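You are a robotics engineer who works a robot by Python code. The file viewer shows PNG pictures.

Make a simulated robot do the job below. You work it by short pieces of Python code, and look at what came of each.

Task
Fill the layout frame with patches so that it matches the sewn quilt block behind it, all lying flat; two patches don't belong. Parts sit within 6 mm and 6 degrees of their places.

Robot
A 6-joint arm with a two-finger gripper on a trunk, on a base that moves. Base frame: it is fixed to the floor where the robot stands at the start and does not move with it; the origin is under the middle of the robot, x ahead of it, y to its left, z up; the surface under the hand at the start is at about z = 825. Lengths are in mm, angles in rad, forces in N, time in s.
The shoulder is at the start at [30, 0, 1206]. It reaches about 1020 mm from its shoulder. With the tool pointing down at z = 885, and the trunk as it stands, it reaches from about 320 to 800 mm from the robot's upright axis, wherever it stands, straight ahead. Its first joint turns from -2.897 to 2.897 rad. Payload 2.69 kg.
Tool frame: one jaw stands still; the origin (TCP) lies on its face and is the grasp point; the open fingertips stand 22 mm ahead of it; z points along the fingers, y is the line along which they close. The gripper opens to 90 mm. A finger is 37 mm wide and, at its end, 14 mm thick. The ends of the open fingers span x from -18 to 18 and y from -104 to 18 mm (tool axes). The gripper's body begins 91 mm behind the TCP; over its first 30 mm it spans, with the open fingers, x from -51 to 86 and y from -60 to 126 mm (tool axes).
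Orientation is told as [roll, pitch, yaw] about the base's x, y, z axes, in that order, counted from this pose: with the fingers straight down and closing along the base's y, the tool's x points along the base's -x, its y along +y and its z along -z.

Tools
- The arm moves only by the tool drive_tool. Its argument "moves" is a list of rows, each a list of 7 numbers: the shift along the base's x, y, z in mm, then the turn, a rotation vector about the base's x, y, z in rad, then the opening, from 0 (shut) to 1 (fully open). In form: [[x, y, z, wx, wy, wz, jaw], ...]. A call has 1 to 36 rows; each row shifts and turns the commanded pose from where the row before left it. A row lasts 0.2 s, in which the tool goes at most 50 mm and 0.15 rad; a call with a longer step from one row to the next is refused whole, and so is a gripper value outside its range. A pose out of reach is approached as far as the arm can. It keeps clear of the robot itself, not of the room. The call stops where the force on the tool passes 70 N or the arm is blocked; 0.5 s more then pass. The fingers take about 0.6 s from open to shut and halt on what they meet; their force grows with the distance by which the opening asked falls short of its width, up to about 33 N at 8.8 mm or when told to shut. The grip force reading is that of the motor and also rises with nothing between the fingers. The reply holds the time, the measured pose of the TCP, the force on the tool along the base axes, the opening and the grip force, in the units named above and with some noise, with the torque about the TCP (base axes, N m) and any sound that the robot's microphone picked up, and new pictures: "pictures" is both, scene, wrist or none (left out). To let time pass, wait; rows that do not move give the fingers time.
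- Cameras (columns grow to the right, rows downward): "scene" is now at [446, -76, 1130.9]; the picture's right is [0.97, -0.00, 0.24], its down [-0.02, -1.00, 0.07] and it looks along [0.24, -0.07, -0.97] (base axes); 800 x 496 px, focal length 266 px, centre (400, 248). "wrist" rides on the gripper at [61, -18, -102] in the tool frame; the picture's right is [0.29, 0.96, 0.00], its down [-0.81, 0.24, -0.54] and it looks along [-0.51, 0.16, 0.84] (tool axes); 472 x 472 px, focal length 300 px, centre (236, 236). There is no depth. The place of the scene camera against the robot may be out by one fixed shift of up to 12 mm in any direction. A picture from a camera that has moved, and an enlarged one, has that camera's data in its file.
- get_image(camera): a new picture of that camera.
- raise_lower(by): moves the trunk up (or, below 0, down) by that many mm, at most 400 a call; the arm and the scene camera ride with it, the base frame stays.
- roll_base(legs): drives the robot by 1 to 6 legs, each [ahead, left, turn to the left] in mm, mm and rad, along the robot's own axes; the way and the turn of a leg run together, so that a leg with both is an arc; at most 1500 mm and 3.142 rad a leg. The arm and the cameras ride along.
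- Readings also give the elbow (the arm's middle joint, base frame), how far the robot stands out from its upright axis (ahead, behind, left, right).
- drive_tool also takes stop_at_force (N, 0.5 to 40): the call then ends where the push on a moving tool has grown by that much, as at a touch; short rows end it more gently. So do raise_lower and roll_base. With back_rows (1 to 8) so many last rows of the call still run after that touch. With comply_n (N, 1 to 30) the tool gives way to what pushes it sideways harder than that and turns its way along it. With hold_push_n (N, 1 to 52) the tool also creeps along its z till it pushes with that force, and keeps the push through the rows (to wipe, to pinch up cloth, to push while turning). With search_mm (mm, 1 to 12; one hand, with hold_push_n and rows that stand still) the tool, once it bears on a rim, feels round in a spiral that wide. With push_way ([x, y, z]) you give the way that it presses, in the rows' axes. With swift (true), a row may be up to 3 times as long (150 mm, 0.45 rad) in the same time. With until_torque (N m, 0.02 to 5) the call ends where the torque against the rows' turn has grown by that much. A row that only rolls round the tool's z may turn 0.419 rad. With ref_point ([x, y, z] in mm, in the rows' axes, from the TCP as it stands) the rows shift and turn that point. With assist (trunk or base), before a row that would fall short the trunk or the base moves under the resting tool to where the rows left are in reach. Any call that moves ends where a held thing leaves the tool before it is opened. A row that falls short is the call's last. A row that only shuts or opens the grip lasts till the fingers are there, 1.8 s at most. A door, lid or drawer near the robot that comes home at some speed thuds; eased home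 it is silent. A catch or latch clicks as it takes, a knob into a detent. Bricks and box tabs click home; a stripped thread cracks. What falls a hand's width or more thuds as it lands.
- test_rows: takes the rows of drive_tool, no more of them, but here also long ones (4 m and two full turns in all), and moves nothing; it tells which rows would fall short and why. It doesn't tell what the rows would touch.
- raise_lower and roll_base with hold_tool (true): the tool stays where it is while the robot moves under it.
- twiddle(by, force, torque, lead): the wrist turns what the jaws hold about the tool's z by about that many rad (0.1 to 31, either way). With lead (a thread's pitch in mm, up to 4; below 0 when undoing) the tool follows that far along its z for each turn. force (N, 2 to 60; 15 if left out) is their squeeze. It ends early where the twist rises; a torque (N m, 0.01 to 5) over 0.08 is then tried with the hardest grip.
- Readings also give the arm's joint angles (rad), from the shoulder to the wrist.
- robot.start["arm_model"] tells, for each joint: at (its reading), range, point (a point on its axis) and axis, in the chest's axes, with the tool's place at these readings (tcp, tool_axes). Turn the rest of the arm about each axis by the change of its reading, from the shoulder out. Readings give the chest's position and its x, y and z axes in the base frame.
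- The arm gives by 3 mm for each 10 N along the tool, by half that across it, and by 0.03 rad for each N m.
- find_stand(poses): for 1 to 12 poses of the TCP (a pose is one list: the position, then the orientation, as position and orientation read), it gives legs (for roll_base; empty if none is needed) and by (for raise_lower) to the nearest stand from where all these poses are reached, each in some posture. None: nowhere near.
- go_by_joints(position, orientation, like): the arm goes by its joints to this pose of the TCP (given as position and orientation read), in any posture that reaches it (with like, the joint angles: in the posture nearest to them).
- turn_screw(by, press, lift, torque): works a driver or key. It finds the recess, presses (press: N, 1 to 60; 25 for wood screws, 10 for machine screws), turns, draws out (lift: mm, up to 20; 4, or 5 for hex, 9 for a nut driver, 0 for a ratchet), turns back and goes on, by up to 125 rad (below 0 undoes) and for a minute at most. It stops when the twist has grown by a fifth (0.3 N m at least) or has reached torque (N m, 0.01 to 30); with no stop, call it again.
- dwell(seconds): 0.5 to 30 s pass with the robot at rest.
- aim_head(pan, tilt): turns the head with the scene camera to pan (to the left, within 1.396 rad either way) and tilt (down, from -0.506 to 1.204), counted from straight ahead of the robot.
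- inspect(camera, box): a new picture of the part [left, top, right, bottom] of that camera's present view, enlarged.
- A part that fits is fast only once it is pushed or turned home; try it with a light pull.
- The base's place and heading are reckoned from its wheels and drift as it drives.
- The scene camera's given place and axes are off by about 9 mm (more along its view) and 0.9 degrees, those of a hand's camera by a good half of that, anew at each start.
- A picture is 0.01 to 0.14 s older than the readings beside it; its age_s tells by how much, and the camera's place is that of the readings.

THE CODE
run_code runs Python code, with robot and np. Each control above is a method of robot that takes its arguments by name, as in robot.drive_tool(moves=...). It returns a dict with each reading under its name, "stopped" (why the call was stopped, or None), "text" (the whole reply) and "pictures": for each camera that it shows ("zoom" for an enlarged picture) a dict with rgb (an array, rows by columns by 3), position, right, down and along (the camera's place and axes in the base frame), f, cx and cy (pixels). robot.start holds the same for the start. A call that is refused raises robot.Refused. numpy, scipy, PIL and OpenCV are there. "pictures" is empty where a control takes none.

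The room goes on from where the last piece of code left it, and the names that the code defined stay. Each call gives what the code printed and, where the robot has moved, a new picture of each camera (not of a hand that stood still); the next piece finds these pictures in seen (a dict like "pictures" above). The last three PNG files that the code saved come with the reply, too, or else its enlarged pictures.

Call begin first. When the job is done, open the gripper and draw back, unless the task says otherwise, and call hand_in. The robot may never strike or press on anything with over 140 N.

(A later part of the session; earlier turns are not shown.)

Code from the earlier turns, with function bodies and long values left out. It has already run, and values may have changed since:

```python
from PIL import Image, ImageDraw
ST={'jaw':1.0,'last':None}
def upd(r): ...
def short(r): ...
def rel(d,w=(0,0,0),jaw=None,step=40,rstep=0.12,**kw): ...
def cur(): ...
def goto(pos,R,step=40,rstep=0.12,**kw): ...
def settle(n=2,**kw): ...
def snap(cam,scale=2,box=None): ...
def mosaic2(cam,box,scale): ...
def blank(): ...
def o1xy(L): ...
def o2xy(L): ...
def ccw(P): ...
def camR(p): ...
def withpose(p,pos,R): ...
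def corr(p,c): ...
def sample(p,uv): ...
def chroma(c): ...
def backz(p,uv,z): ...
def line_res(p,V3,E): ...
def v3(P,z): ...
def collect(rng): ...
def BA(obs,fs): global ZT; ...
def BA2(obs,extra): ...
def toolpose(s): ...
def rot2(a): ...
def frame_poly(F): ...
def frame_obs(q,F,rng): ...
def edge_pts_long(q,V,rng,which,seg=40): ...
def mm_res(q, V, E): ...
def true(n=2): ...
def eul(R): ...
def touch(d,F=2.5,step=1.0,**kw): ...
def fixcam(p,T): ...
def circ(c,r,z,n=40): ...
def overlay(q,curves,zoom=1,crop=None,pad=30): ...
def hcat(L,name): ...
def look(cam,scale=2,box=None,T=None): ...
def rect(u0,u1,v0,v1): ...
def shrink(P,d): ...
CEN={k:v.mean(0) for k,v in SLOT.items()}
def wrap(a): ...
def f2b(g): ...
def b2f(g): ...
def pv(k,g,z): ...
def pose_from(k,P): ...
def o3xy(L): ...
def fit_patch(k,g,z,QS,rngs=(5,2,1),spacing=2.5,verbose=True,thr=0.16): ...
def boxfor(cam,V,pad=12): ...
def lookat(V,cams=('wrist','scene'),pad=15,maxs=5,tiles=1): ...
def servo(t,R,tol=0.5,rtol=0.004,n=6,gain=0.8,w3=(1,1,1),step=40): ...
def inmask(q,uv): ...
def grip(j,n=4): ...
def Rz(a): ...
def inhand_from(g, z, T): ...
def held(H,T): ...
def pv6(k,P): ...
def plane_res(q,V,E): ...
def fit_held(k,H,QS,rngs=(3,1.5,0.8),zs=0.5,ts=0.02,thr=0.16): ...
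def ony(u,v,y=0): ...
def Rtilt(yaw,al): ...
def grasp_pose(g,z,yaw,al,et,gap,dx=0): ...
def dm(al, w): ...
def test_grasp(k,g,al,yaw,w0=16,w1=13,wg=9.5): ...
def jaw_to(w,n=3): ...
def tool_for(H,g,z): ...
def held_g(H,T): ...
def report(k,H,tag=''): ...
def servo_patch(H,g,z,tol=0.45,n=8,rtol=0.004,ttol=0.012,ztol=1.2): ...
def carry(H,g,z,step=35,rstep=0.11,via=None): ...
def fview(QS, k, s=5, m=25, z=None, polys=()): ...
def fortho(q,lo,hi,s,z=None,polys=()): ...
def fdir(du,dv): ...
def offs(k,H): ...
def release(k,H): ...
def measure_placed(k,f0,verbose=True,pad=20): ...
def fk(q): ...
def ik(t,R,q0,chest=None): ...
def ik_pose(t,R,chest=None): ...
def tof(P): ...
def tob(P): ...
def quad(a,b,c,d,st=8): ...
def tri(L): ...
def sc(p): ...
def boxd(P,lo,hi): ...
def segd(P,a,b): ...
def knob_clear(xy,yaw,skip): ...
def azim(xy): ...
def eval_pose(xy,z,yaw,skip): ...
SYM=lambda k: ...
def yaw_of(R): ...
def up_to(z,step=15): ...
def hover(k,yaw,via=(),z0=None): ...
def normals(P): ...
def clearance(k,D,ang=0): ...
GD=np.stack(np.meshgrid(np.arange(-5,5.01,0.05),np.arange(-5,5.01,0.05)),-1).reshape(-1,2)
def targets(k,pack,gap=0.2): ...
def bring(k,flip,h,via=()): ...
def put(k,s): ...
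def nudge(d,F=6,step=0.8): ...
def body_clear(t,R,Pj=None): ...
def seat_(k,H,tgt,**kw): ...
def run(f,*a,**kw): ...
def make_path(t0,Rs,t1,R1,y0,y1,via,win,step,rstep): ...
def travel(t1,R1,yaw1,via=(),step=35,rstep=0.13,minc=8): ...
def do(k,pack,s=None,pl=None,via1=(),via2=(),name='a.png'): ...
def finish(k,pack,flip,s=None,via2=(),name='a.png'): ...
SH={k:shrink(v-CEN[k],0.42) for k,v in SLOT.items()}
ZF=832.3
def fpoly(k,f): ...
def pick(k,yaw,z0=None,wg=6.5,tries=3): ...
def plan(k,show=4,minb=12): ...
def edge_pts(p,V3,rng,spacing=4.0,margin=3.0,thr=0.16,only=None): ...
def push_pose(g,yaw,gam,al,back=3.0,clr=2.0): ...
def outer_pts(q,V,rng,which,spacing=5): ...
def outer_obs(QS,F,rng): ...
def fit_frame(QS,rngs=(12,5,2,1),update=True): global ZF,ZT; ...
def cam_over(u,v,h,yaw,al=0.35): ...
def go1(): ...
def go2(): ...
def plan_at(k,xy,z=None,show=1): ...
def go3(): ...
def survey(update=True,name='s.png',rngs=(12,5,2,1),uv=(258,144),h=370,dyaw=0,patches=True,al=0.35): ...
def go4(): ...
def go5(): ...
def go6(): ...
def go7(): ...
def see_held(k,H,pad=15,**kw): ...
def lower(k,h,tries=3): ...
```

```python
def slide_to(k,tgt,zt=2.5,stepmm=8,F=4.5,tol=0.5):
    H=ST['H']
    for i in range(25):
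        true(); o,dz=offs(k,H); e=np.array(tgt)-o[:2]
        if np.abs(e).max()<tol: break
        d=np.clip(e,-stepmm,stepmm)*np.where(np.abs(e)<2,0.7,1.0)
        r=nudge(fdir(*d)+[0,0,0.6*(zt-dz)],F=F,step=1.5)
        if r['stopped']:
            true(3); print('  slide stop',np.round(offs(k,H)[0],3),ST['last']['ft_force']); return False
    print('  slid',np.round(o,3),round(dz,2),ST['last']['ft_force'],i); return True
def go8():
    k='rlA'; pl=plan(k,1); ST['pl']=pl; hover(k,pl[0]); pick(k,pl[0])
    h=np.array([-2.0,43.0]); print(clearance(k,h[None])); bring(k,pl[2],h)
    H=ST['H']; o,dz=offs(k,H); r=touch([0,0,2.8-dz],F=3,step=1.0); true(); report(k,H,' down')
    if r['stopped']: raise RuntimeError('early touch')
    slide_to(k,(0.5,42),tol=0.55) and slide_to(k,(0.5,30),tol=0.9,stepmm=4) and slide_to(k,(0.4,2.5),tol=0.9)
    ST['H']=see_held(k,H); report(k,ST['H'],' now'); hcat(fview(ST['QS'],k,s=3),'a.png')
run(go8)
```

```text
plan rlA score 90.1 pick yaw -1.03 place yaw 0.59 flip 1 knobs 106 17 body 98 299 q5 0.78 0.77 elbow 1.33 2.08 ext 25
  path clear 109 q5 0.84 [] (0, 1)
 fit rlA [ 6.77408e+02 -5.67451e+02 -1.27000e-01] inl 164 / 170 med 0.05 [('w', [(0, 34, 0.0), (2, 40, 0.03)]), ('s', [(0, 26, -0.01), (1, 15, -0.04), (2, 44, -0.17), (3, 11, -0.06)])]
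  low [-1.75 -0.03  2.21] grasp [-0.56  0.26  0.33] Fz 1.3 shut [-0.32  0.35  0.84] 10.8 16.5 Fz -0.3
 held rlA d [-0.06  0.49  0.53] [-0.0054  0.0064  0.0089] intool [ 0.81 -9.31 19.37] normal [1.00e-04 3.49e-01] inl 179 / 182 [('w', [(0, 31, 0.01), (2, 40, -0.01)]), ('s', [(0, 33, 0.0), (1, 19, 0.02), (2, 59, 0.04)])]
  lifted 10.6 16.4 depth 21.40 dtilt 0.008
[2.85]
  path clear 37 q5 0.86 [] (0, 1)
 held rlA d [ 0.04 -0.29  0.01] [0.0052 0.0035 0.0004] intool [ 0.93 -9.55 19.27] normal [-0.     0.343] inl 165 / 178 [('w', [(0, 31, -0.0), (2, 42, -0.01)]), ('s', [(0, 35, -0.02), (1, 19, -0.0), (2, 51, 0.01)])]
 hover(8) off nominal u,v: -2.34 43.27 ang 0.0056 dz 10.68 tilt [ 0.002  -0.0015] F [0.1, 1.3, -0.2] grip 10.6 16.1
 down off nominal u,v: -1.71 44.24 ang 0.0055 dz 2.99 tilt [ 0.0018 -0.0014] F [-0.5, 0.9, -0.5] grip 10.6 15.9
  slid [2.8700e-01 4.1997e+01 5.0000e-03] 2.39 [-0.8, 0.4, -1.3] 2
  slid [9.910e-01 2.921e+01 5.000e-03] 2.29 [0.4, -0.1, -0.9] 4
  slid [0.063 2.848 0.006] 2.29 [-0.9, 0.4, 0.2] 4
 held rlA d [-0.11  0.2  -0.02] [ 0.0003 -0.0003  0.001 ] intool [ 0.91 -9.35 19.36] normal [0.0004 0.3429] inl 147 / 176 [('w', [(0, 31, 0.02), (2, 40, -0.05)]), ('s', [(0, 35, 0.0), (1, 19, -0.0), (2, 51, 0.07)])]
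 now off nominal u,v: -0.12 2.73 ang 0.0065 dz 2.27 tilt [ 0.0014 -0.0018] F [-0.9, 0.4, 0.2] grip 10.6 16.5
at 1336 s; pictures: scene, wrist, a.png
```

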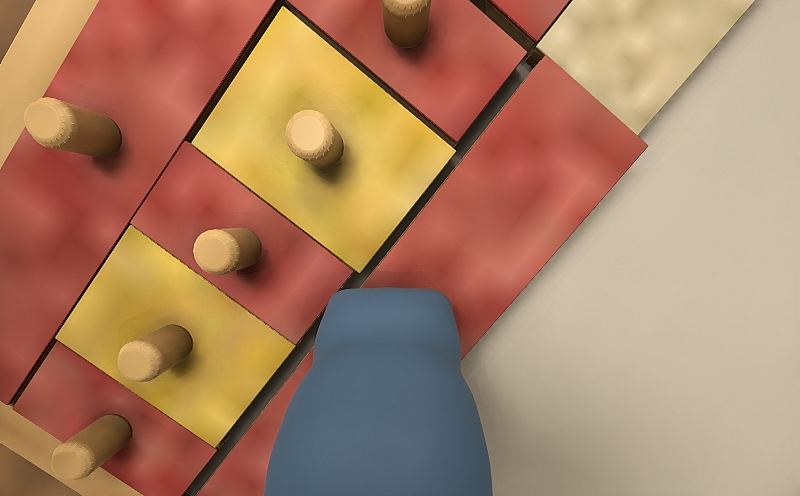

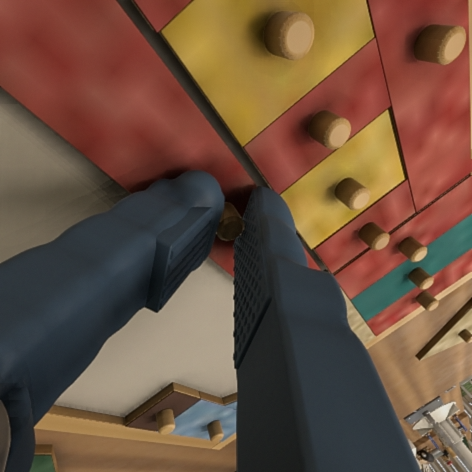

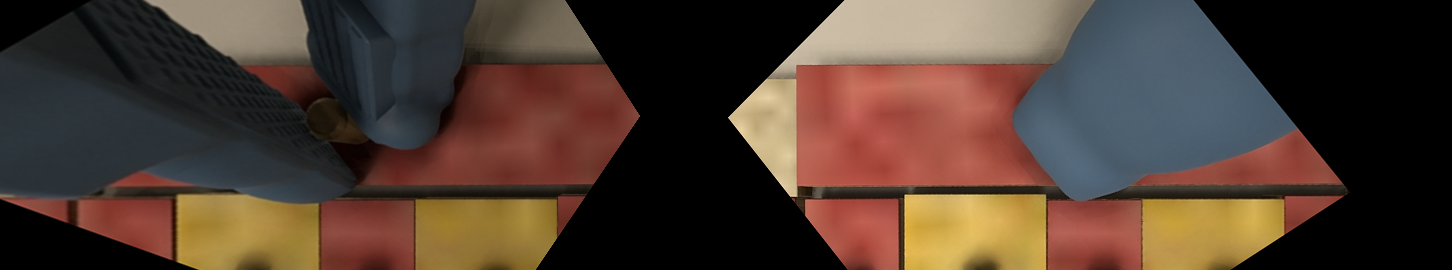

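```python
def go9():
    rel([0,0,0],[0,0,-0.004]); put('rlA',(0.3,-1.7)); survey(uv=(240,144),h=390)
run(go9)
```

```text
held rlA d [ 0.21  0.01 -0.13] [ 0.0004 -0.0018 -0.0017] intool [ 0.73 -9.5  19.45] normal [0.0022 0.3436] inl 154 / 176 [('w', [(0, 31, -0.01), (2, 40, -0.0)]), ('s', [(0, 35, -0.34), (1, 19, 0.0), (2, 51, -0.02)])]
 seated off nominal u,v: 0.15 -1.29 ang -0.0039 dz 1.19 tilt [ 0.0007 -0.0028] F [0.5, -1.0, -0.8] grip 10.6 16.3
 opened t=1346.2 pos=[472.6, -283.4, 855.2] ori=[0.348, 0.002, 0.576] F=[0.4, -0.1, -0.8] grip=12.7/0.1N stopped=None
 fit rlA [ 472.976 -284.651    1.482] inl 156 / 157 med 0.07 [('w', [(0, 36, -0.07), (2, 40, -0.06), (3, 1, -0.03)]), ('s', [(0, 27, -0.1), (1, 15, 0.0), (2, 38, -0.12)])]
 PLACED rlA off -0.47 -1.29 ang -0.0023 156 0.07
  path clear 315 q5 0.86 [] (0, 1)
 frame [ 4.996662e+02 -2.231449e+02 -8.600000e-02 -1.197000e-01] change [0.0026 0.0495 0.0002] n 265 med 0.04 [('s', [(0, 63, -0.02), (1, 69, 0.01), (2, 63, -0.01), (3, 69, 0.01)])]
rmA -0.91 -0.94 0.002 (127); teal -1.42 -0.97 0.001 (109); rlB 0.45 -1.09 -0.002 (138); rsA 0.31 -1.18 -0.000 (104); yA 1.21 -1.19 -0.003 (144); bA -0.81 0.54 -0.001 (118); brA -0.51 0.33 -0.015 (105); bs -0.01 0.44 0.001 (143); btA -0.96 1.07 0.001 (112); rsB 1.97 -1.20 -0.007 (90); yB 2.07 -0.89 -0.005 (144); rmB -1.73 -0.97 0.000 (130); rsC 1.07 -0.98 0.003 (142); ts -0.66 -0.91 0.000 (146); rlA -0.56 -1.22 -0.003 (182)
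at 1355 s; pictures: scene, wrist, s.png
```

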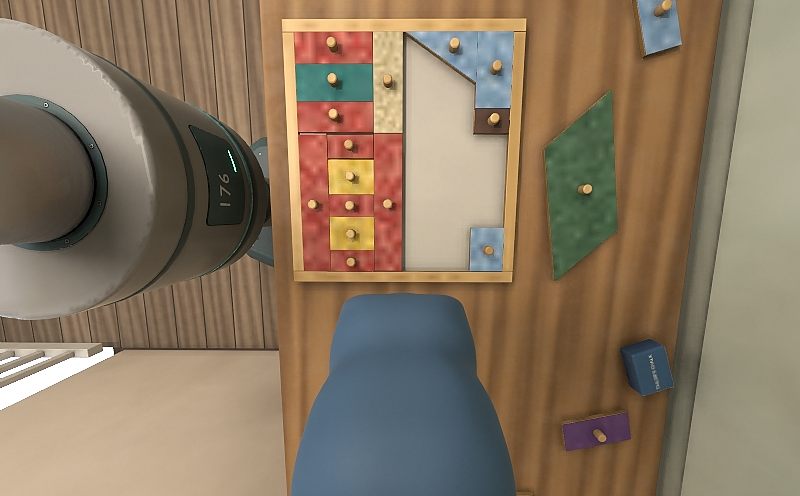

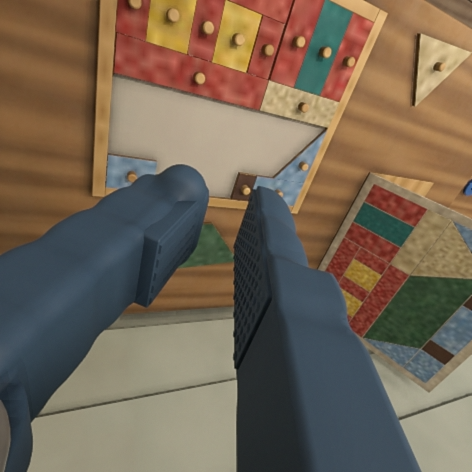

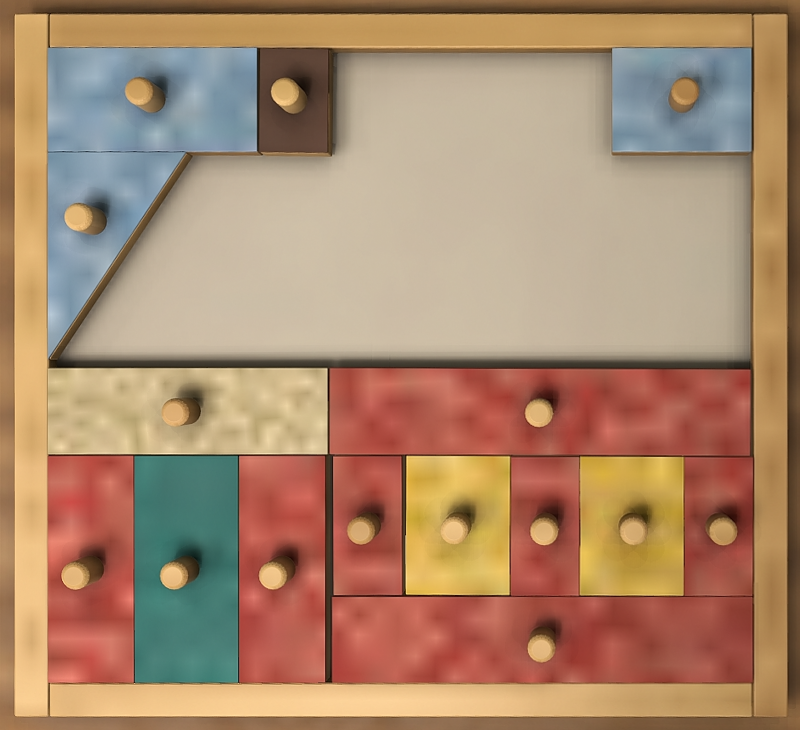

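```python
run(do,'brB',(1,1),(1.25,0.75))
plan('bB',3)
```

```text
plan brB score 85.5 pick yaw -1.98 place yaw 2.68 flip 0 knobs 31 14 body 182 172 q5 0.64 0.87 elbow 1.20 1.70 ext 25
  path clear 181 q5 0.71 [] (0, 1)
 fit brB [ 5.86140e+02 -7.84269e+02 -6.90000e-02] inl 84 / 90 med 0.02 [('w', [(0, 8, 0.32), (1, 43, -0.01), (2, 27, 0.02), (3, 4, 0.01)]), ('s', [(0, 1, -0.04), (1, 7, 0.25)])]
  low [-0.67 -1.71  2.94] grasp [-0.09 -1.29  0.2 ] Fz -0.1 shut [ 0.12 -1.93  0.17] 10.7 15.9 Fz 0.6
 held brB d [-0.02 -0.27  0.01] [-0.0111 -0.0013 -0.0046] intool [-0.39 -9.41 19.16] normal [0.0101 0.3376] inl 38 / 38 [('w', [(0, 12, 0.0), (1, 8, 0.0), (2, 18, 0.0)])]
  lifted 10.7 16.2 depth 21.22 dtilt -0.005
 targets brB hover [-1.25 -0.95] clear 1.80 seat [0.35 0.65]
  path clear 138 q5 0.72 [] (0, 1)
 held brB d [ 0.03 -0.21 -0.  ] [ 0.0004 -0.001  -0.0029] intool [-0.28 -9.24 19.23] normal [0.0094 0.3383] inl 37 / 38 [('w', [(0, 11, 0.0), (1, 9, 0.0), (2, 18, 0.0)])]
 hover(8) off nominal u,v: -1.54 -0.75 ang -0.0038 dz 11.28 tilt [0.0033 0.0002] F [0.3, 0.5, -0.1] grip 10.6 15.7
 before entry [-1.117 -1.012 -0.004] dz 8.59 clear 1.59
 down off nominal u,v: -0.64 -0.67 ang -0.0038 dz 2.09 tilt [0.0032 0.0002] F [0.1, 0.7, -0.7] grip 10.6 16.3
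 held brB d [-0.06 -0.02  0.01] [ 0.0004  0.0057 -0.0001] intool [-0.32 -9.19 19.23] normal [0.0148 0.3365] inl 38 / 38 [('w', [(0, 11, 0.01), (1, 9, 0.0), (2, 18, 0.0)])]
 seated off nominal u,v: 1.57 0.81 ang -0.0031 dz 1.50 tilt [ 0.0104 -0.001 ] F [-1.0, 1.6, -0.4] grip 10.6 16.3
 opened t=1411.7 pos=[611.2, -315.8, 854.9] ori=[0.347, 0.011, 2.717] F=[-0.7, -0.9, 0.9] grip=12.6/0.2N stopped=None
 fit brB [ 612.307 -314.874   -1.66 ] inl 87 / 101 med 0.08 [('w', [(0, 10, -0.1), (1, 43, 0.0), (2, 27, -0.13)]), ('s', [(0, 4, -0.19), (1, 17, -0.62)])]
 PLACED brB off 1.71 0.11 ang -0.0029 87 0.08
 plan bB score 76.8 pick yaw -0.07 place yaw -0.35 flip 1 knobs 186 11 body 24 229 q5 1.23 0.62 elbow 0.57 1.87 ext 24
 plan bB score 76.2 pick yaw -0.20 place yaw -0.48 flip 1 knobs 183 9 body 26 222 q5 1.12 0.56 elbow 0.69 1.91 ext 26
 plan bB score 74.8 pick yaw -0.33 place yaw -0.61 flip 1 knobs 178 10 body 18 216 q5 1.03 0.50 elbow 0.78 1.94 ext 27
at 1415 s; pictures: scene, wrist, a.png
```

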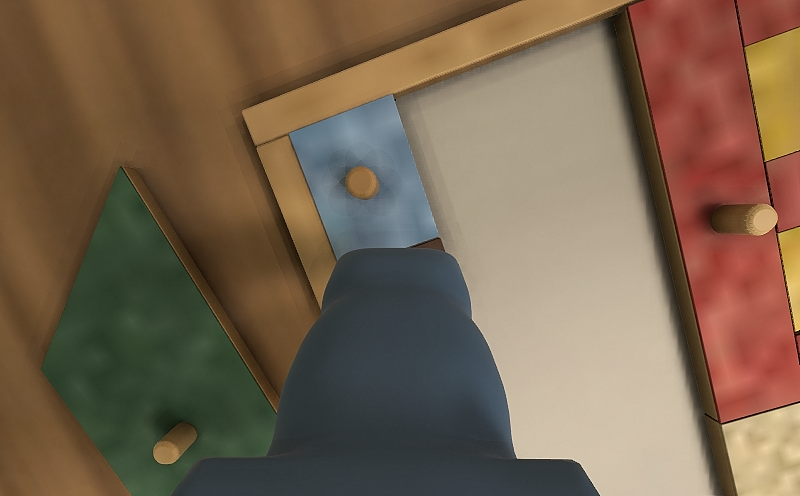

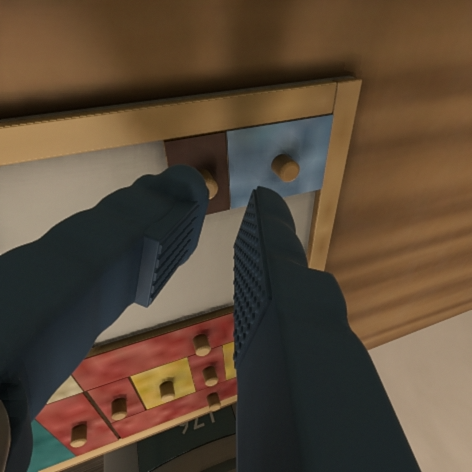

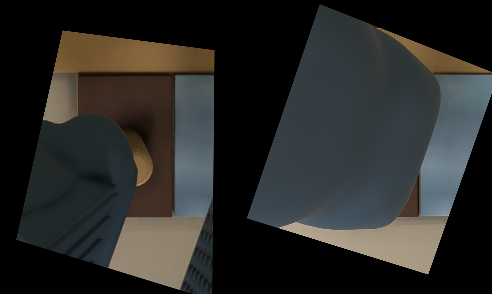

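```python
pl=plan('bB',1); d=-0.13
run(do,'bB',(0,1),(0.0,0.75),(pl[0]+d,pl[1]+d,pl[2]))
```

```text
plan bB score 76.8 pick yaw -0.07 place yaw -0.35 flip 1 knobs 186 11 body 24 229 q5 1.23 0.62 elbow 0.57 1.87 ext 24
  path clear 26 q5 0.91 [] (0, 0.5)
 fit bB [847.176 -66.36    1.761] inl 130 / 149 med 0.08 [('w', [(0, 11, 0.11), (1, 23, 0.08), (2, 49, 0.21), (3, 8, 0.06)]), ('s', [(0, 21, 0.03), (1, 24, -0.05), (2, 13, -0.02)])]
  low [-0.   -1.31  2.94] grasp [-0.56 -0.16 -0.  ] Fz 2.3 shut [ 0.01 -0.2  -0.13] 10.8 14.9 Fz 1.4
 held bB d [-0.26  0.22  0.02] [-0.0005  0.0073  0.0061] intool [ 0.34 -9.23 18.9 ] normal [-0.0093  0.3445] inl 118 / 120 [('w', [(0, 8, -0.01), (1, 24, 0.02), (2, 31, -0.02), (3, 2, -0.09)]), ('s', [(0, 16, -0.1), (1, 24, -0.03), (2, 15, -0.05)])]
  lifted 10.8 15.4 depth 20.93 dtilt 0.002
 targets bB hover [ 0.7  -3.05] clear 1.50 seat [-0.    0.65]
  path clear 27 q5 0.63 [] (0, 1)
 held bB d [ 0.03  0.04 -0.1 ] [-0.0015 -0.     -0.0013] intool [ 0.33 -9.22 19.02] normal [-0.0086  0.3457] inl 100 / 120 [('w', [(0, 8, -0.03), (1, 24, 0.03), (2, 31, 0.0), (3, 2, 0.03)]), ('s', [(0, 16, -0.34), (1, 24, -0.03), (2, 15, -0.06)])]
 hover(7) off nominal u,v: 0.71 -3.43 ang -0.0024 dz 12.05 tilt [-0.0009 -0.001 ] F [0.8, 0.1, -0.3] grip 10.8 15.1
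 before entry [ 4.600e-01 -2.855e+00 -2.000e-03] dz 8.75 clear 1.31
 down off nominal u,v: 0.03 -2.50 ang -0.0024 dz 0.65 tilt [-0.0008 -0.001 ] F [-0.4, 0.2, 0.1] grip 10.8 15.6
 held bB d [-0.06 -0.    0.05] [-0.0017 -0.0001  0.0062] intool [ 0.38 -9.23 18.96] normal [-0.0077  0.3471] inl 115 / 120 [('w', [(0, 8, 0.0), (1, 24, 0.02), (2, 31, -0.02), (3, 2, -0.24)]), ('s', [(0, 16, -0.19), (1, 24, -0.04), (2, 15, -0.08)])]
 seated off nominal u,v: 0.47 0.49 ang 0.0037 dz 0.50 tilt [-0.001   0.0007] F [0.0, 0.2, -0.3] grip 10.8 15.4
 opened t=1475.1 pos=[620.9, -248.1, 854.3] ori=[0.355, -0.007, -0.483] F=[0.3, 0.0, 0.7] grip=12.3/0.1N stopped=None
 fit bB [ 618.326 -249.405    1.485] inl 126 / 151 med 0.07 [('w', [(0, 11, 0.34), (1, 23, 0.15), (2, 49, -0.01), (3, 9, 0.03)]), ('s', [(0, 22, -0.02), (1, 24, -0.06), (2, 13, -0.0)])]
 PLACED bB off -0.04 0.48 ang 0.0003 126 0.07
at 1478 s; pictures: scene, wrist, a.png
```

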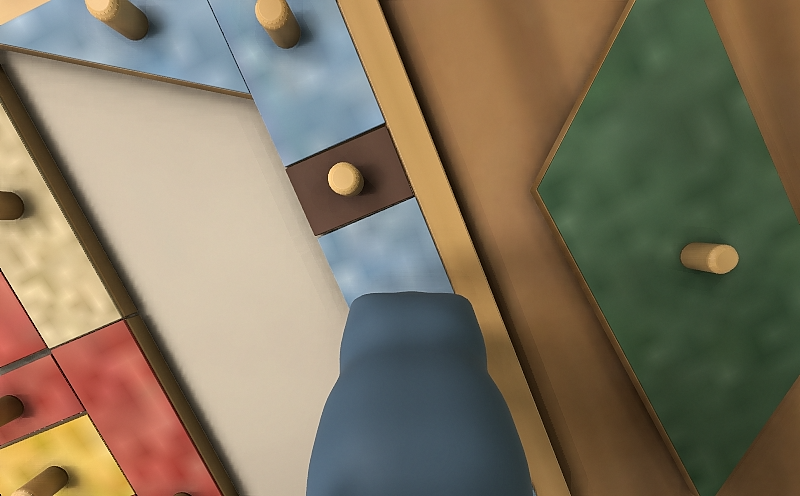

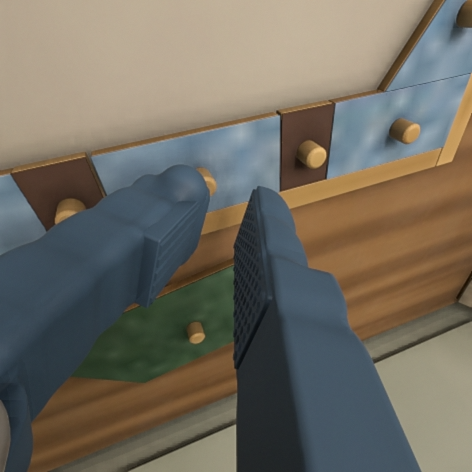

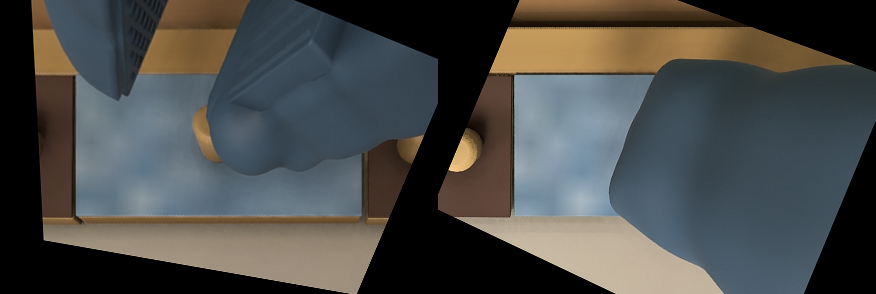

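```python
run(do,'btB',(1,1),(0.75,1.25))
```

```text
plan btB score 89.9 pick yaw -1.81 place yaw 0.06 flip 0 knobs 124 30 body 278 209 q5 0.59 0.82 elbow 1.45 1.85 ext 41
  path clear 213 q5 0.58 [] (0, 1)
 fit btB [ 488.753 -782.151    2.749] inl 147 / 150 med 0.06 [('w', [(0, 30, 0.06), (1, 10, 0.06), (2, 53, 0.05)]), ('s', [(0, 8, 0.01), (1, 12, -0.02), (2, 37, -0.06)])]
  low [ 0.64 -1.21  2.83] grasp [-0.29 -0.03 -0.  ] Fz 1.8 shut [-0.36  0.01 -0.05] 10.8 15.8 Fz 2.4
 held btB d [-0.26 -0.61  0.16] [ 0.0001  0.0135 -0.0067] intool [-0.21 -9.47 18.74] normal [-0.0006  0.3556] inl 123 / 125 [('w', [(0, 24, -0.02), (1, 9, 0.06), (2, 28, 0.02)]), ('s', [(0, 13, -0.04), (1, 14, -0.06), (2, 37, -0.06)])]
  lifted 10.8 15.7 depth 20.88 dtilt 0.012
 targets btB hover [-0.85 -1.05] clear 1.70 seat [0.65 0.45]
  path clear 225 q5 0.67 [] (0, 1)
 held btB d [-0.1  -0.06  0.03] [-0.0249 -0.0051 -0.0031] intool [-0.1  -9.52 18.69] normal [0.0028 0.379 ] inl 115 / 125 [('w', [(0, 24, -0.02), (1, 9, 0.09), (2, 29, 0.01)]), ('s', [(0, 10, -0.04), (1, 18, -0.09), (2, 35, -0.11)])]
 hover(2) off nominal u,v: -1.02 -1.03 ang 0.0009 dz 10.68 tilt [-0.0005  0.0091] F [-0.4, -0.4, -0.9] grip 10.8 16.2
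 before entry [-1.002e+00 -1.227e+00  1.000e-03] dz 9.38 clear 1.59
 down off nominal u,v: -0.66 -1.60 ang 0.0009 dz 2.48 tilt [-0.0006  0.0092] F [-0.3, -0.2, 0.3] grip 10.8 15.6
 held btB d [-0.07 -0.03 -0.16] [ 0.0116  0.008  -0.0007] intool [-0.03 -9.6  18.83] normal [-0.0043  0.3677] inl 108 / 125 [('w', [(0, 24, -0.05), (1, 9, 0.58), (2, 29, 0.01)]), ('s', [(0, 10, -0.2), (1, 18, -0.06), (2, 35, -0.09)])]
 seated off nominal u,v: 0.71 1.21 ang 0.0001 dz 0.91 tilt [ 0.008  -0.0027] F [-0.5, 0.3, 0.4] grip 10.8 15.9
 opened t=1522.2 pos=[553.0, -365.6, 855.6] ori=[0.382, 0.006, 0.077] F=[0.9, 2.0, 2.0] grip=12.5/0.1N stopped=None
 fit btB [ 552.547 -367.53    -1.657] inl 151 / 171 med 0.06 [('w', [(0, 34, -0.04), (1, 10, -0.23), (2, 58, 0.03)]), ('s', [(0, 9, 0.13), (1, 14, 0.0), (2, 46, -0.27)])]
 PLACED btB off 0.64 1.09 ang 0.0000 151 0.06
at 1525 s; pictures: scene, wrist, a.png
```

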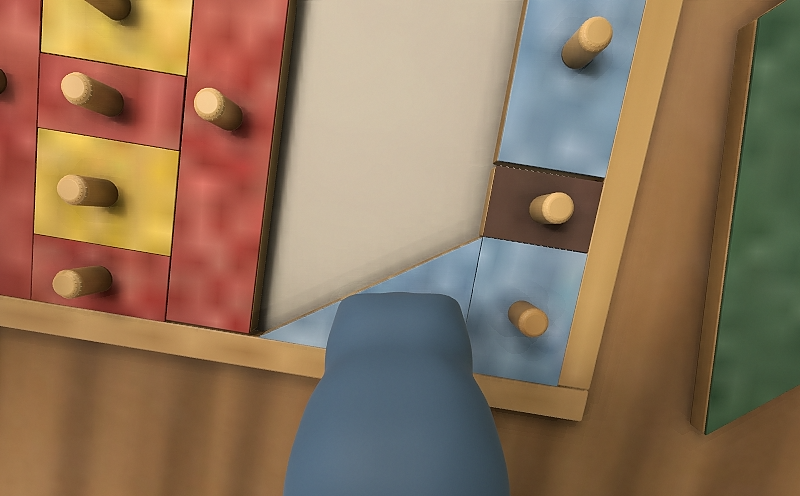

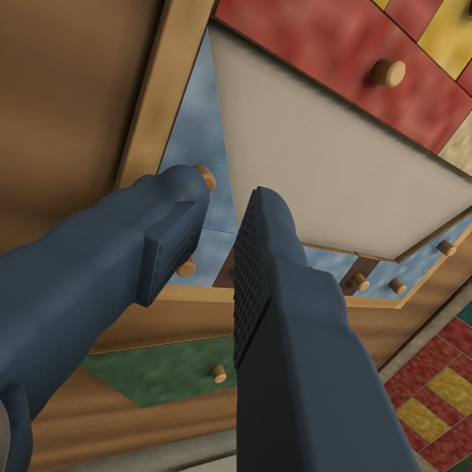

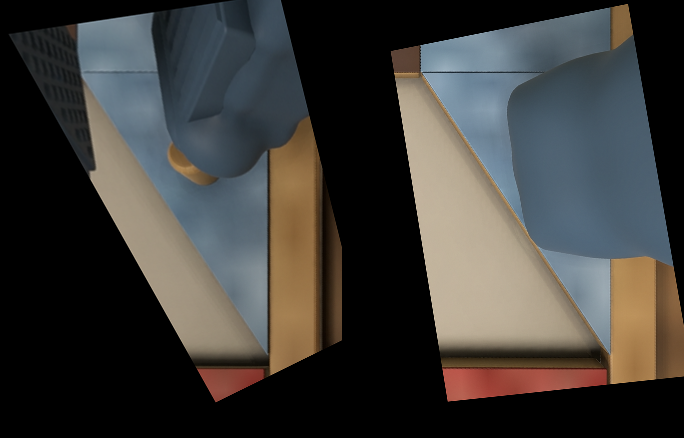

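```python
run(do,'tt',(-1,-1),(-0.9,-1.8)) and run(survey,uv=(240,144),h=390)
```

```text
plan tt score 91.7 pick yaw 0.62 place yaw 0.55 flip 0 knobs 126 16 body 112 179 q5 0.56 0.77 elbow 2.11 1.93 ext 39
  path clear 130 q5 0.65 [] (0, 1)
 fit tt [396.124 105.55   -1.587] inl 144 / 144 med 0.04 [('w', [(0, 53, 0.04), (1, 28, 0.03), (2, 8, 0.14)]), ('s', [(0, 29, -0.05), (2, 26, -0.0)])]
  low [0.54 0.13 4.02] grasp [0.2  0.35 0.03] Fz 1.4 shut [ 0.44  0.62 -0.03] 10.9 15.4 Fz 1.0
 held tt d [-0.32 -0.12  0.18] [ 0.0002 -0.0021  0.0038] intool [-0.09 -9.33 18.79] normal [0.0012 0.3461] inl 210 / 210 [('w', [(0, 62, 0.01), (1, 24, -0.03), (2, 16, 0.06)]), ('s', [(0, 43, -0.04), (1, 9, -0.02), (2, 56, -0.02)])]
  lifted 10.9 15.9 depth 20.86 dtilt 0.001
 targets tt hover [ 0.3  -0.05] clear 1.41 seat [-0.9  -1.25]
  path clear 74 q5 0.65 [] (0, 1)
 held tt d [ 0.02  0.1  -0.05] [-0.0015  0.0013  0.0002] intool [-0.15 -9.28 18.86] normal [-0.0007  0.3467] inl 200 / 203 [('w', [(0, 54, 0.01), (1, 24, -0.15), (2, 16, 0.05)]), ('s', [(0, 45, -0.07), (1, 9, -0.05), (2, 55, -0.05)])]
 hover(2) off nominal u,v: 0.47 0.25 ang 0.0033 dz 12.33 tilt [-0.0008  0.003 ] F [0.6, 0.1, 0.2] grip 10.9 15.4
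 before entry [0.477 0.156 0.003] dz 8.53 clear 1.21
 down off nominal u,v: -0.49 -0.23 ang 0.0035 dz 2.13 tilt [-0.0008  0.0031] F [-0.6, 0.5, -0.3] grip 10.9 15.1
 held tt d [ 0.03 -0.1  -0.02] [0.0015 0.0003 0.0009] intool [-0.12 -9.38 18.84] normal [-1.000e-04  3.453e-01] inl 210 / 211 [('w', [(0, 62, -0.01), (1, 24, -0.17), (2, 16, 0.08)]), ('s', [(0, 45, -0.02), (1, 9, -0.1), (2, 55, -0.06)])]
 seated off nominal u,v: -1.08 -1.54 ang 0.0053 dz 1.12 tilt [-0.0004  0.0019] F [0.3, -1.1, -0.5] grip 10.9 14.8
 opened t=1569.8 pos=[537.0, -127.6, 853.8] ori=[0.352, 0.002, 0.553] F=[-0.2, 0.3, 0.2] grip=12.6/0.3N stopped=None
 fit tt [ 538.385 -129.285   -1.652] inl 152 / 152 med 0.02 [('w', [(0, 53, 0.0), (1, 27, -0.01), (2, 8, 0.26)]), ('s', [(0, 30, -0.01), (2, 34, -0.02)])]
 PLACED tt off -0.84 -1.49 ang 0.0051 152 0.02
  path clear 196 q5 0.86 [] (0, 1)
 frame [ 4.996555e+02 -2.231937e+02 -8.610000e-02 -2.436000e-01] change [-0.0107 -0.0488 -0.    ] n 265 med 0.03 [('s', [(0, 63, 0.02), (1, 69, -0.02), (2, 63, 0.02), (3, 69, -0.03)])]
rmA -0.85 -0.41 0.001 (142); teal -1.37 -1.16 0.001 (100); rlB 0.48 -1.07 -0.002 (140); rsA 0.44 -1.48 -0.002 (96); yA 1.30 -1.18 -0.003 (144); bA -0.66 0.44 0.001 (112); brA -0.47 0.30 -0.016 (115); bs 0.68 0.43 -0.000 (104); btA -0.96 1.03 0.000 (115); rsB 1.38 -1.13 0.001 (101); yB 2.07 -0.87 -0.004 (144); rmB -1.68 -1.34 0.001 (126); rsC 1.10 -0.98 0.003 (142); ts -0.55 -1.19 0.002 (141); rlA -0.49 -1.22 -0.003 (177); brB 1.24 0.47 0.007 (83); bB -0.05 0.38 0.002 (145); btB 0.69 0.98 0.000 (147); tt -0.90 -1.36 0.006 (147)
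at 1579 s; pictures: scene, wrist, a.png, s.png
```

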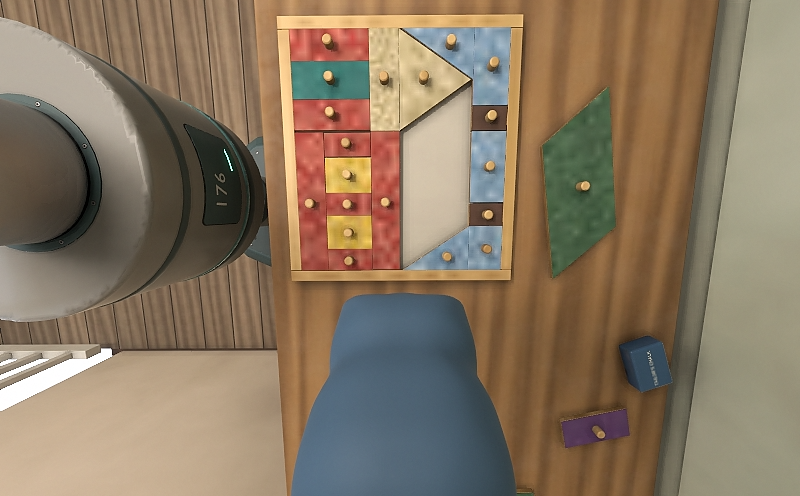

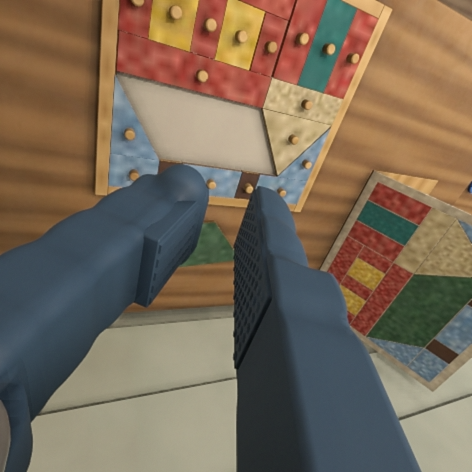

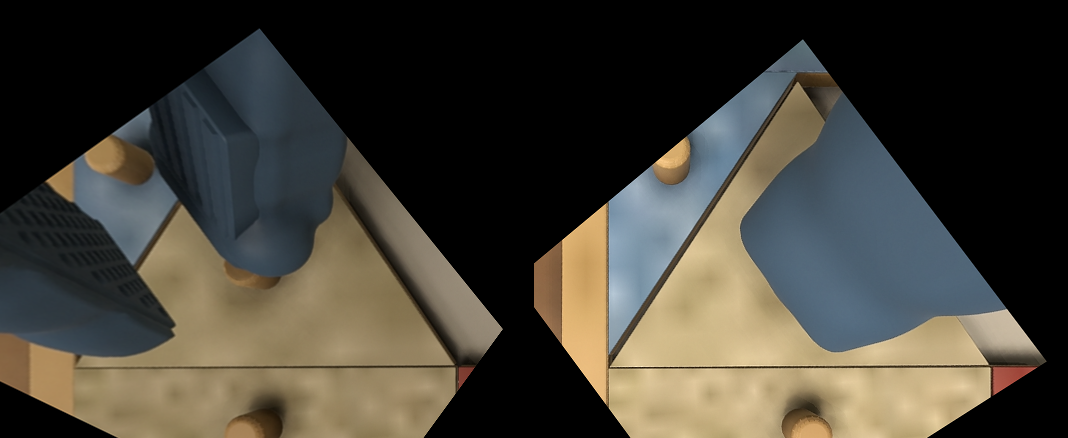

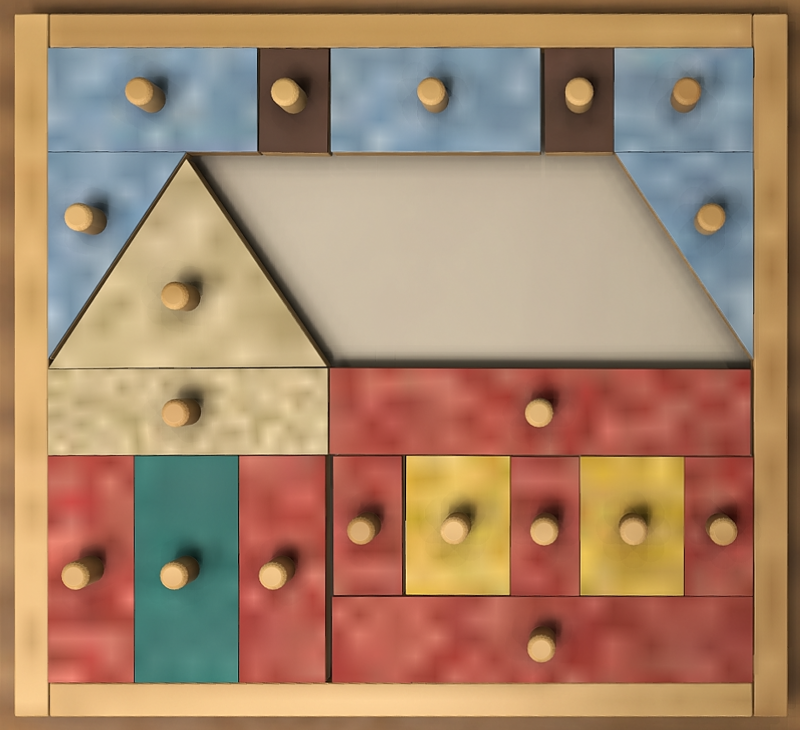

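```python
k='green'
for a in (-0.006,-0.003,0,0.003): c=clearance(k,GD,a); print(a,round(c.max(),2),GD[c.argmax()])
def go10():
    pl=plan(k,1); ST['pl']=pl; hover(k,pl[0]); pick(k,pl[0]); h,s=targets(k,(0,0)); ST['hs']=(h,s)
    bring(k,pl[2],h); H=see_held(k,ST['H']); ST['H']=H; o,dz=report(k,H,' check'); print('clear',clearance(k,o[None,:2],o[2]))
    hcat(fview(ST['QS'],k,s=2.5,z=ZF+dz),'a.png')
run(go10)
```

```text
-0.006 0.81 [ 0.55 -0.55]
-0.003 1.07 [ 0.15 -0.65]
0 1.08 [-1.77635684e-14 -4.50000000e-01]
0.003 1.08 [-0.15 -0.25]
 plan green score 91.6 pick yaw -0.09 place yaw -0.24 flip 0 knobs 105 37 body 106 282 q5 1.01 0.59 elbow 1.23 2.07 ext 48
  path clear 106 q5 1.07 [] (0, 1)
 fit green [ 747.853 -287.463   -1.512] inl 253 / 258 med 0.07 [('w', [(0, 54, 0.0), (1, 5, -0.24), (2, 28, 0.19), (3, 45, 0.01)]), ('s', [(0, 27, -0.16), (2, 58, -0.08), (3, 41, -0.03)])]
  low [ 1.09 -1.11  4.27] grasp [0.22 0.62 0.15] Fz -0.1 shut [0.62 1.32 0.07] 11.4 18.6 Fz 0.8
 held green d [-0.44 -0.08 -0.14] [ 0.0027  0.0009 -0.0023] intool [-0.31 -9.75 19.06] normal [0.0043 0.3473] inl 297 / 299 [('w', [(0, 66, -0.03), (2, 34, 0.21), (3, 56, 0.03)]), ('s', [(0, 35, -0.03), (2, 75, -0.09), (3, 33, -0.04)])]
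  lifted 11.4 19.0 depth 21.26 dtilt -0.002
 targets green hover [-0.  -0.4] clear 1.05 seat [-0.   -0.25]
  path clear 106 q5 0.68 [] (0, 1)
 held green d [-0.02  0.17  0.06] [0.0006 0.0007 0.0001] intool [-0.26 -9.59 19.05] normal [0.0035 0.3469] inl 294 / 300 [('w', [(0, 66, -0.01), (2, 34, 0.13), (3, 56, 0.02)]), ('s', [(0, 36, -0.02), (2, 75, -0.12), (3, 33, -0.02)])]
 hover(8) off nominal u,v: -0.19 -0.59 ang -0.0021 dz 11.28 tilt [0.0037 0.0035] F [0.4, 0.1, -0.7] grip 11.4 18.3
 held green d [-0.01  0.   -0.04] [0.0007 0.0007 0.0002] intool [-0.25 -9.6  19.09] normal [0.0026 0.3464] inl 299 / 300 [('w', [(0, 66, -0.01), (2, 34, 0.09), (3, 56, 0.02)]), ('s', [(0, 36, -0.02), (2, 75, -0.11), (3, 33, -0.03)])]
 check off nominal u,v: -0.19 -0.60 ang -0.0019 dz 11.25 tilt [0.0044 0.0028] F [0.4, 0.1, -0.7] grip 11.4 18.3
clear [1.04866337]
at 1615 s; pictures: scene, wrist, a.png
```

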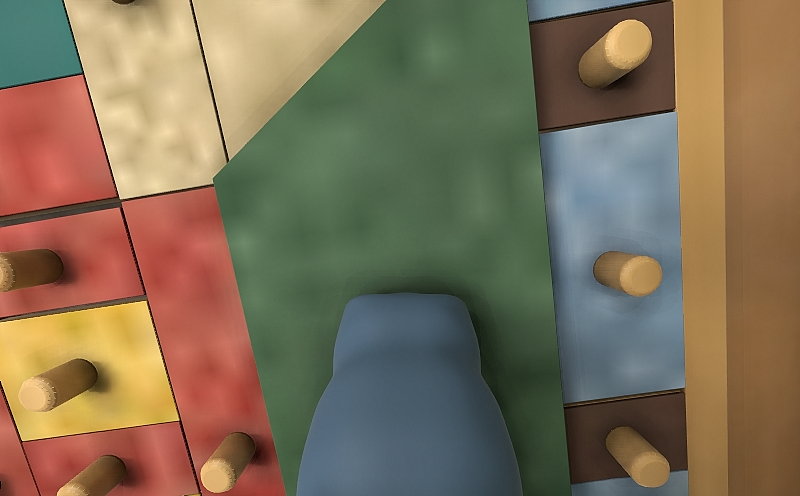

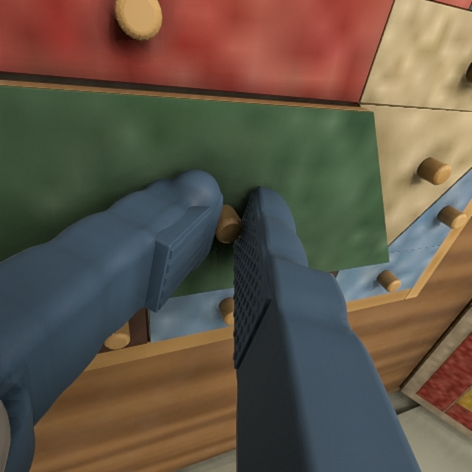

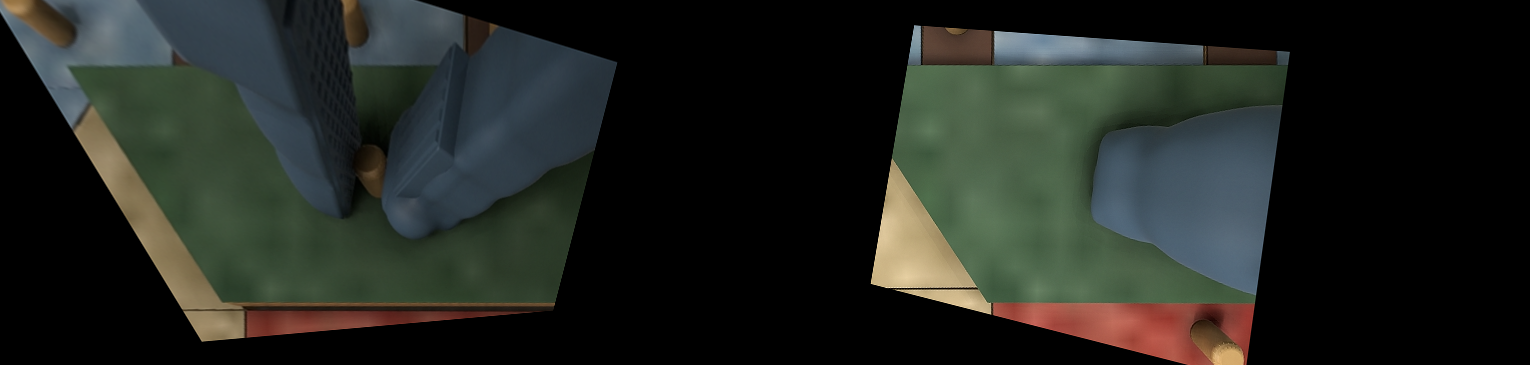

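```python
def go11():
    H=ST['H']; h=np.array([-0.2,-0.5]); true(6); F0=ST['last']['ft_force'][2]; print('F0',F0)
    for i in range(30):
        true(3); o,dz=offs(k,H); c=clearance(k,o[None,:2],o[2])[0]; F=ST['last']['ft_force']
        print('  ',np.round(o,3),'dz %.2f c %.2f'%(dz,c),F)
        if dz<2.2: break
        if F[2]-F0>2.2: print('contact'); break
        d=fdir(*(h-o[:2]))*(0.6 if c<0.8 else 0.2)
        if dz>9.8: d[2]=-0.9
        elif dz>7.4: d[2]=-1.2 if c>0.6 else 0.5*(9.3-dz)
        else: d[2]=-min(2.0,dz-1.2)
        r=nudge(d,F=3.5,step=0.7)
        if r['stopped']: print('  force stop',r['ft_force']); true(3); break
    H=see_held(k,H); ST['H']=H; report(k,H,' now'); hcat(fview(ST['QS'],k,s=2.5),'a.png')
run(go11)
```

```text
F0 -1.3
   [-0.292 -0.608 -0.002] dz 11.15 c 1.04 [0.0, -0.3, -0.8]
   [ 0.002 -0.583 -0.002] dz 10.75 c 1.07 [-0.1, 1.0, -1.1]
   [ 0.215 -0.665 -0.002] dz 9.25 c 0.98 [-0.1, 0.3, -1.1]
   [ 0.518 -0.631 -0.002] dz 7.75 c 0.68 [0.0, 0.3, -0.7]
   [ 0.002 -0.484 -0.002] dz 6.85 c 1.01 [-0.7, -0.3, -0.6]
   [-0.483 -0.716 -0.002] dz 4.75 c 0.91 [0.2, -0.5, -0.2]
   [ 0.02  -0.674 -0.002] dz 2.85 c 0.97 [0.3, 0.0, -1.0]
   [ 0.219 -0.666 -0.002] dz 1.35 c 0.98 [-0.3, 0.0, -0.3]
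 held green d [ 0.21 -0.1  -0.29] [0.0072 0.0069 0.0026] intool [-0.47 -9.75 19.34] normal [-0.0058  0.3414] inl 267 / 269 [('w', [(0, 66, -0.03), (2, 6, 0.05), (3, 53, 0.03)]), ('s', [(0, 36, -0.01), (2, 75, -0.01), (3, 33, -0.04)])]
 now off nominal u,v: 0.30 -0.45 ang 0.0007 dz 1.06 tilt [ 0.0113 -0.0043] F [-0.3, 0.0, -0.3] grip 11.4 17.7
at 1628 s; pictures: scene, wrist, a.png
```

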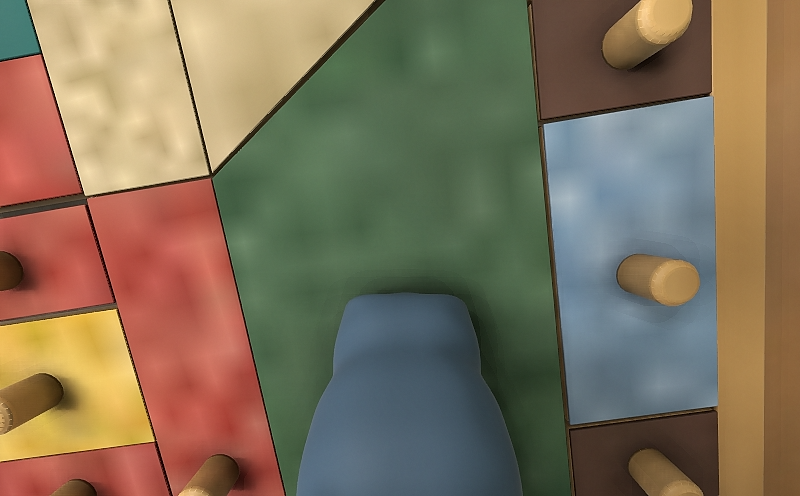

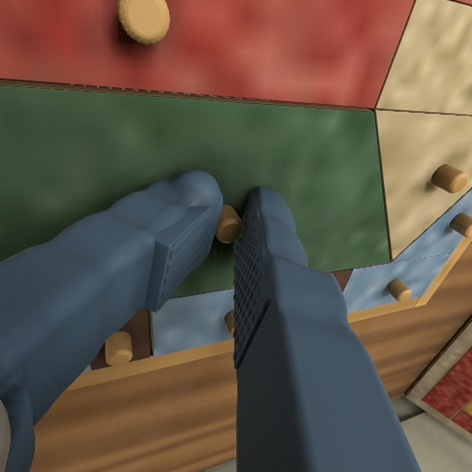

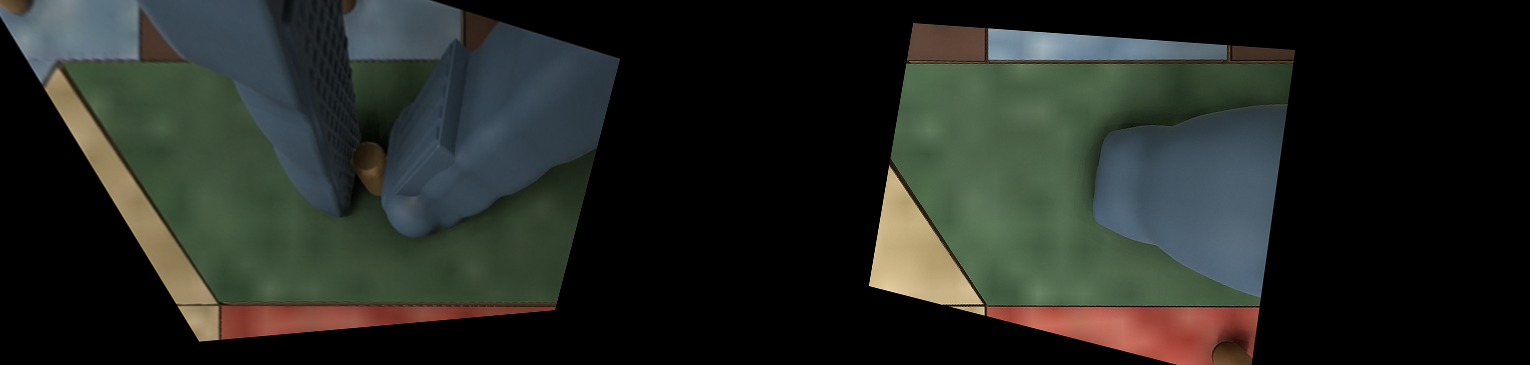

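```python
def go12():
    H=ST['H']; g=held_g(H,ST['T'])[0]; release(k,H); ST['held']=None; measure_placed(k,b2f(g)); survey(uv=(240,144),h=390)
    a=fortho(ST['SQ'][0],[-18,-16],[338,304],2.2); b=Image.open('block_rect.png').resize(a.size); hcat([a,b],'s.png')
run(go12)
```

```text
opened t=1629.0 pos=[545.5, -256.8, 855.7] ori=[0.35, -0.001, -0.235] F=[-0.3, -0.8, -0.1] grip=12.8/0.1N stopped=None
 fit green [ 544.662 -258.709   -1.651] inl 240 / 258 med 0.08 [('w', [(0, 56, -0.22), (1, 7, -0.04), (2, 20, 0.01), (3, 45, 0.06)]), ('s', [(0, 27, 0.04), (2, 60, -0.07), (3, 43, -0.09)])]
 PLACED green off -0.49 -0.11 ang 0.0062 240 0.08
  path clear 298 q5 0.67 [] (0, 1)
 frame [ 4.996687e+02 -2.231485e+02 -8.610000e-02 -7.520000e-02] change [ 0.0132  0.0452 -0.    ] n 265 med 0.03 [('s', [(0, 63, 0.0), (1, 69, 0.0), (2, 63, 0.0), (3, 69, -0.01)])]
rmA -0.97 -0.43 0.001 (140); teal -1.50 -1.17 0.002 (104); rlB 0.45 -1.13 -0.002 (142); rsA 0.90 -1.35 -0.021 (105); yA 1.24 -1.20 -0.003 (144); bA -0.77 0.57 0.000 (124); brA -0.50 0.78 -0.008 (132); bs 0.66 0.55 -0.000 (116); btA -0.99 1.12 0.001 (142); rsB 1.79 -1.32 0.013 (97); yB 2.05 -0.90 -0.005 (144); rmB -1.73 -1.09 0.001 (127); rsC 1.03 -0.96 0.003 (142); ts -0.65 -1.17 0.002 (139); rlA -0.49 -1.14 -0.003 (182); brB 1.50 0.88 -0.002 (119); bB -0.10 0.51 0.001 (146); btB 0.61 1.39 0.001 (118); tt -1.01 -1.34 0.006 (147); green -0.48 -0.15 0.005 (238)
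at 1637 s; pictures: scene, wrist, s.png
```

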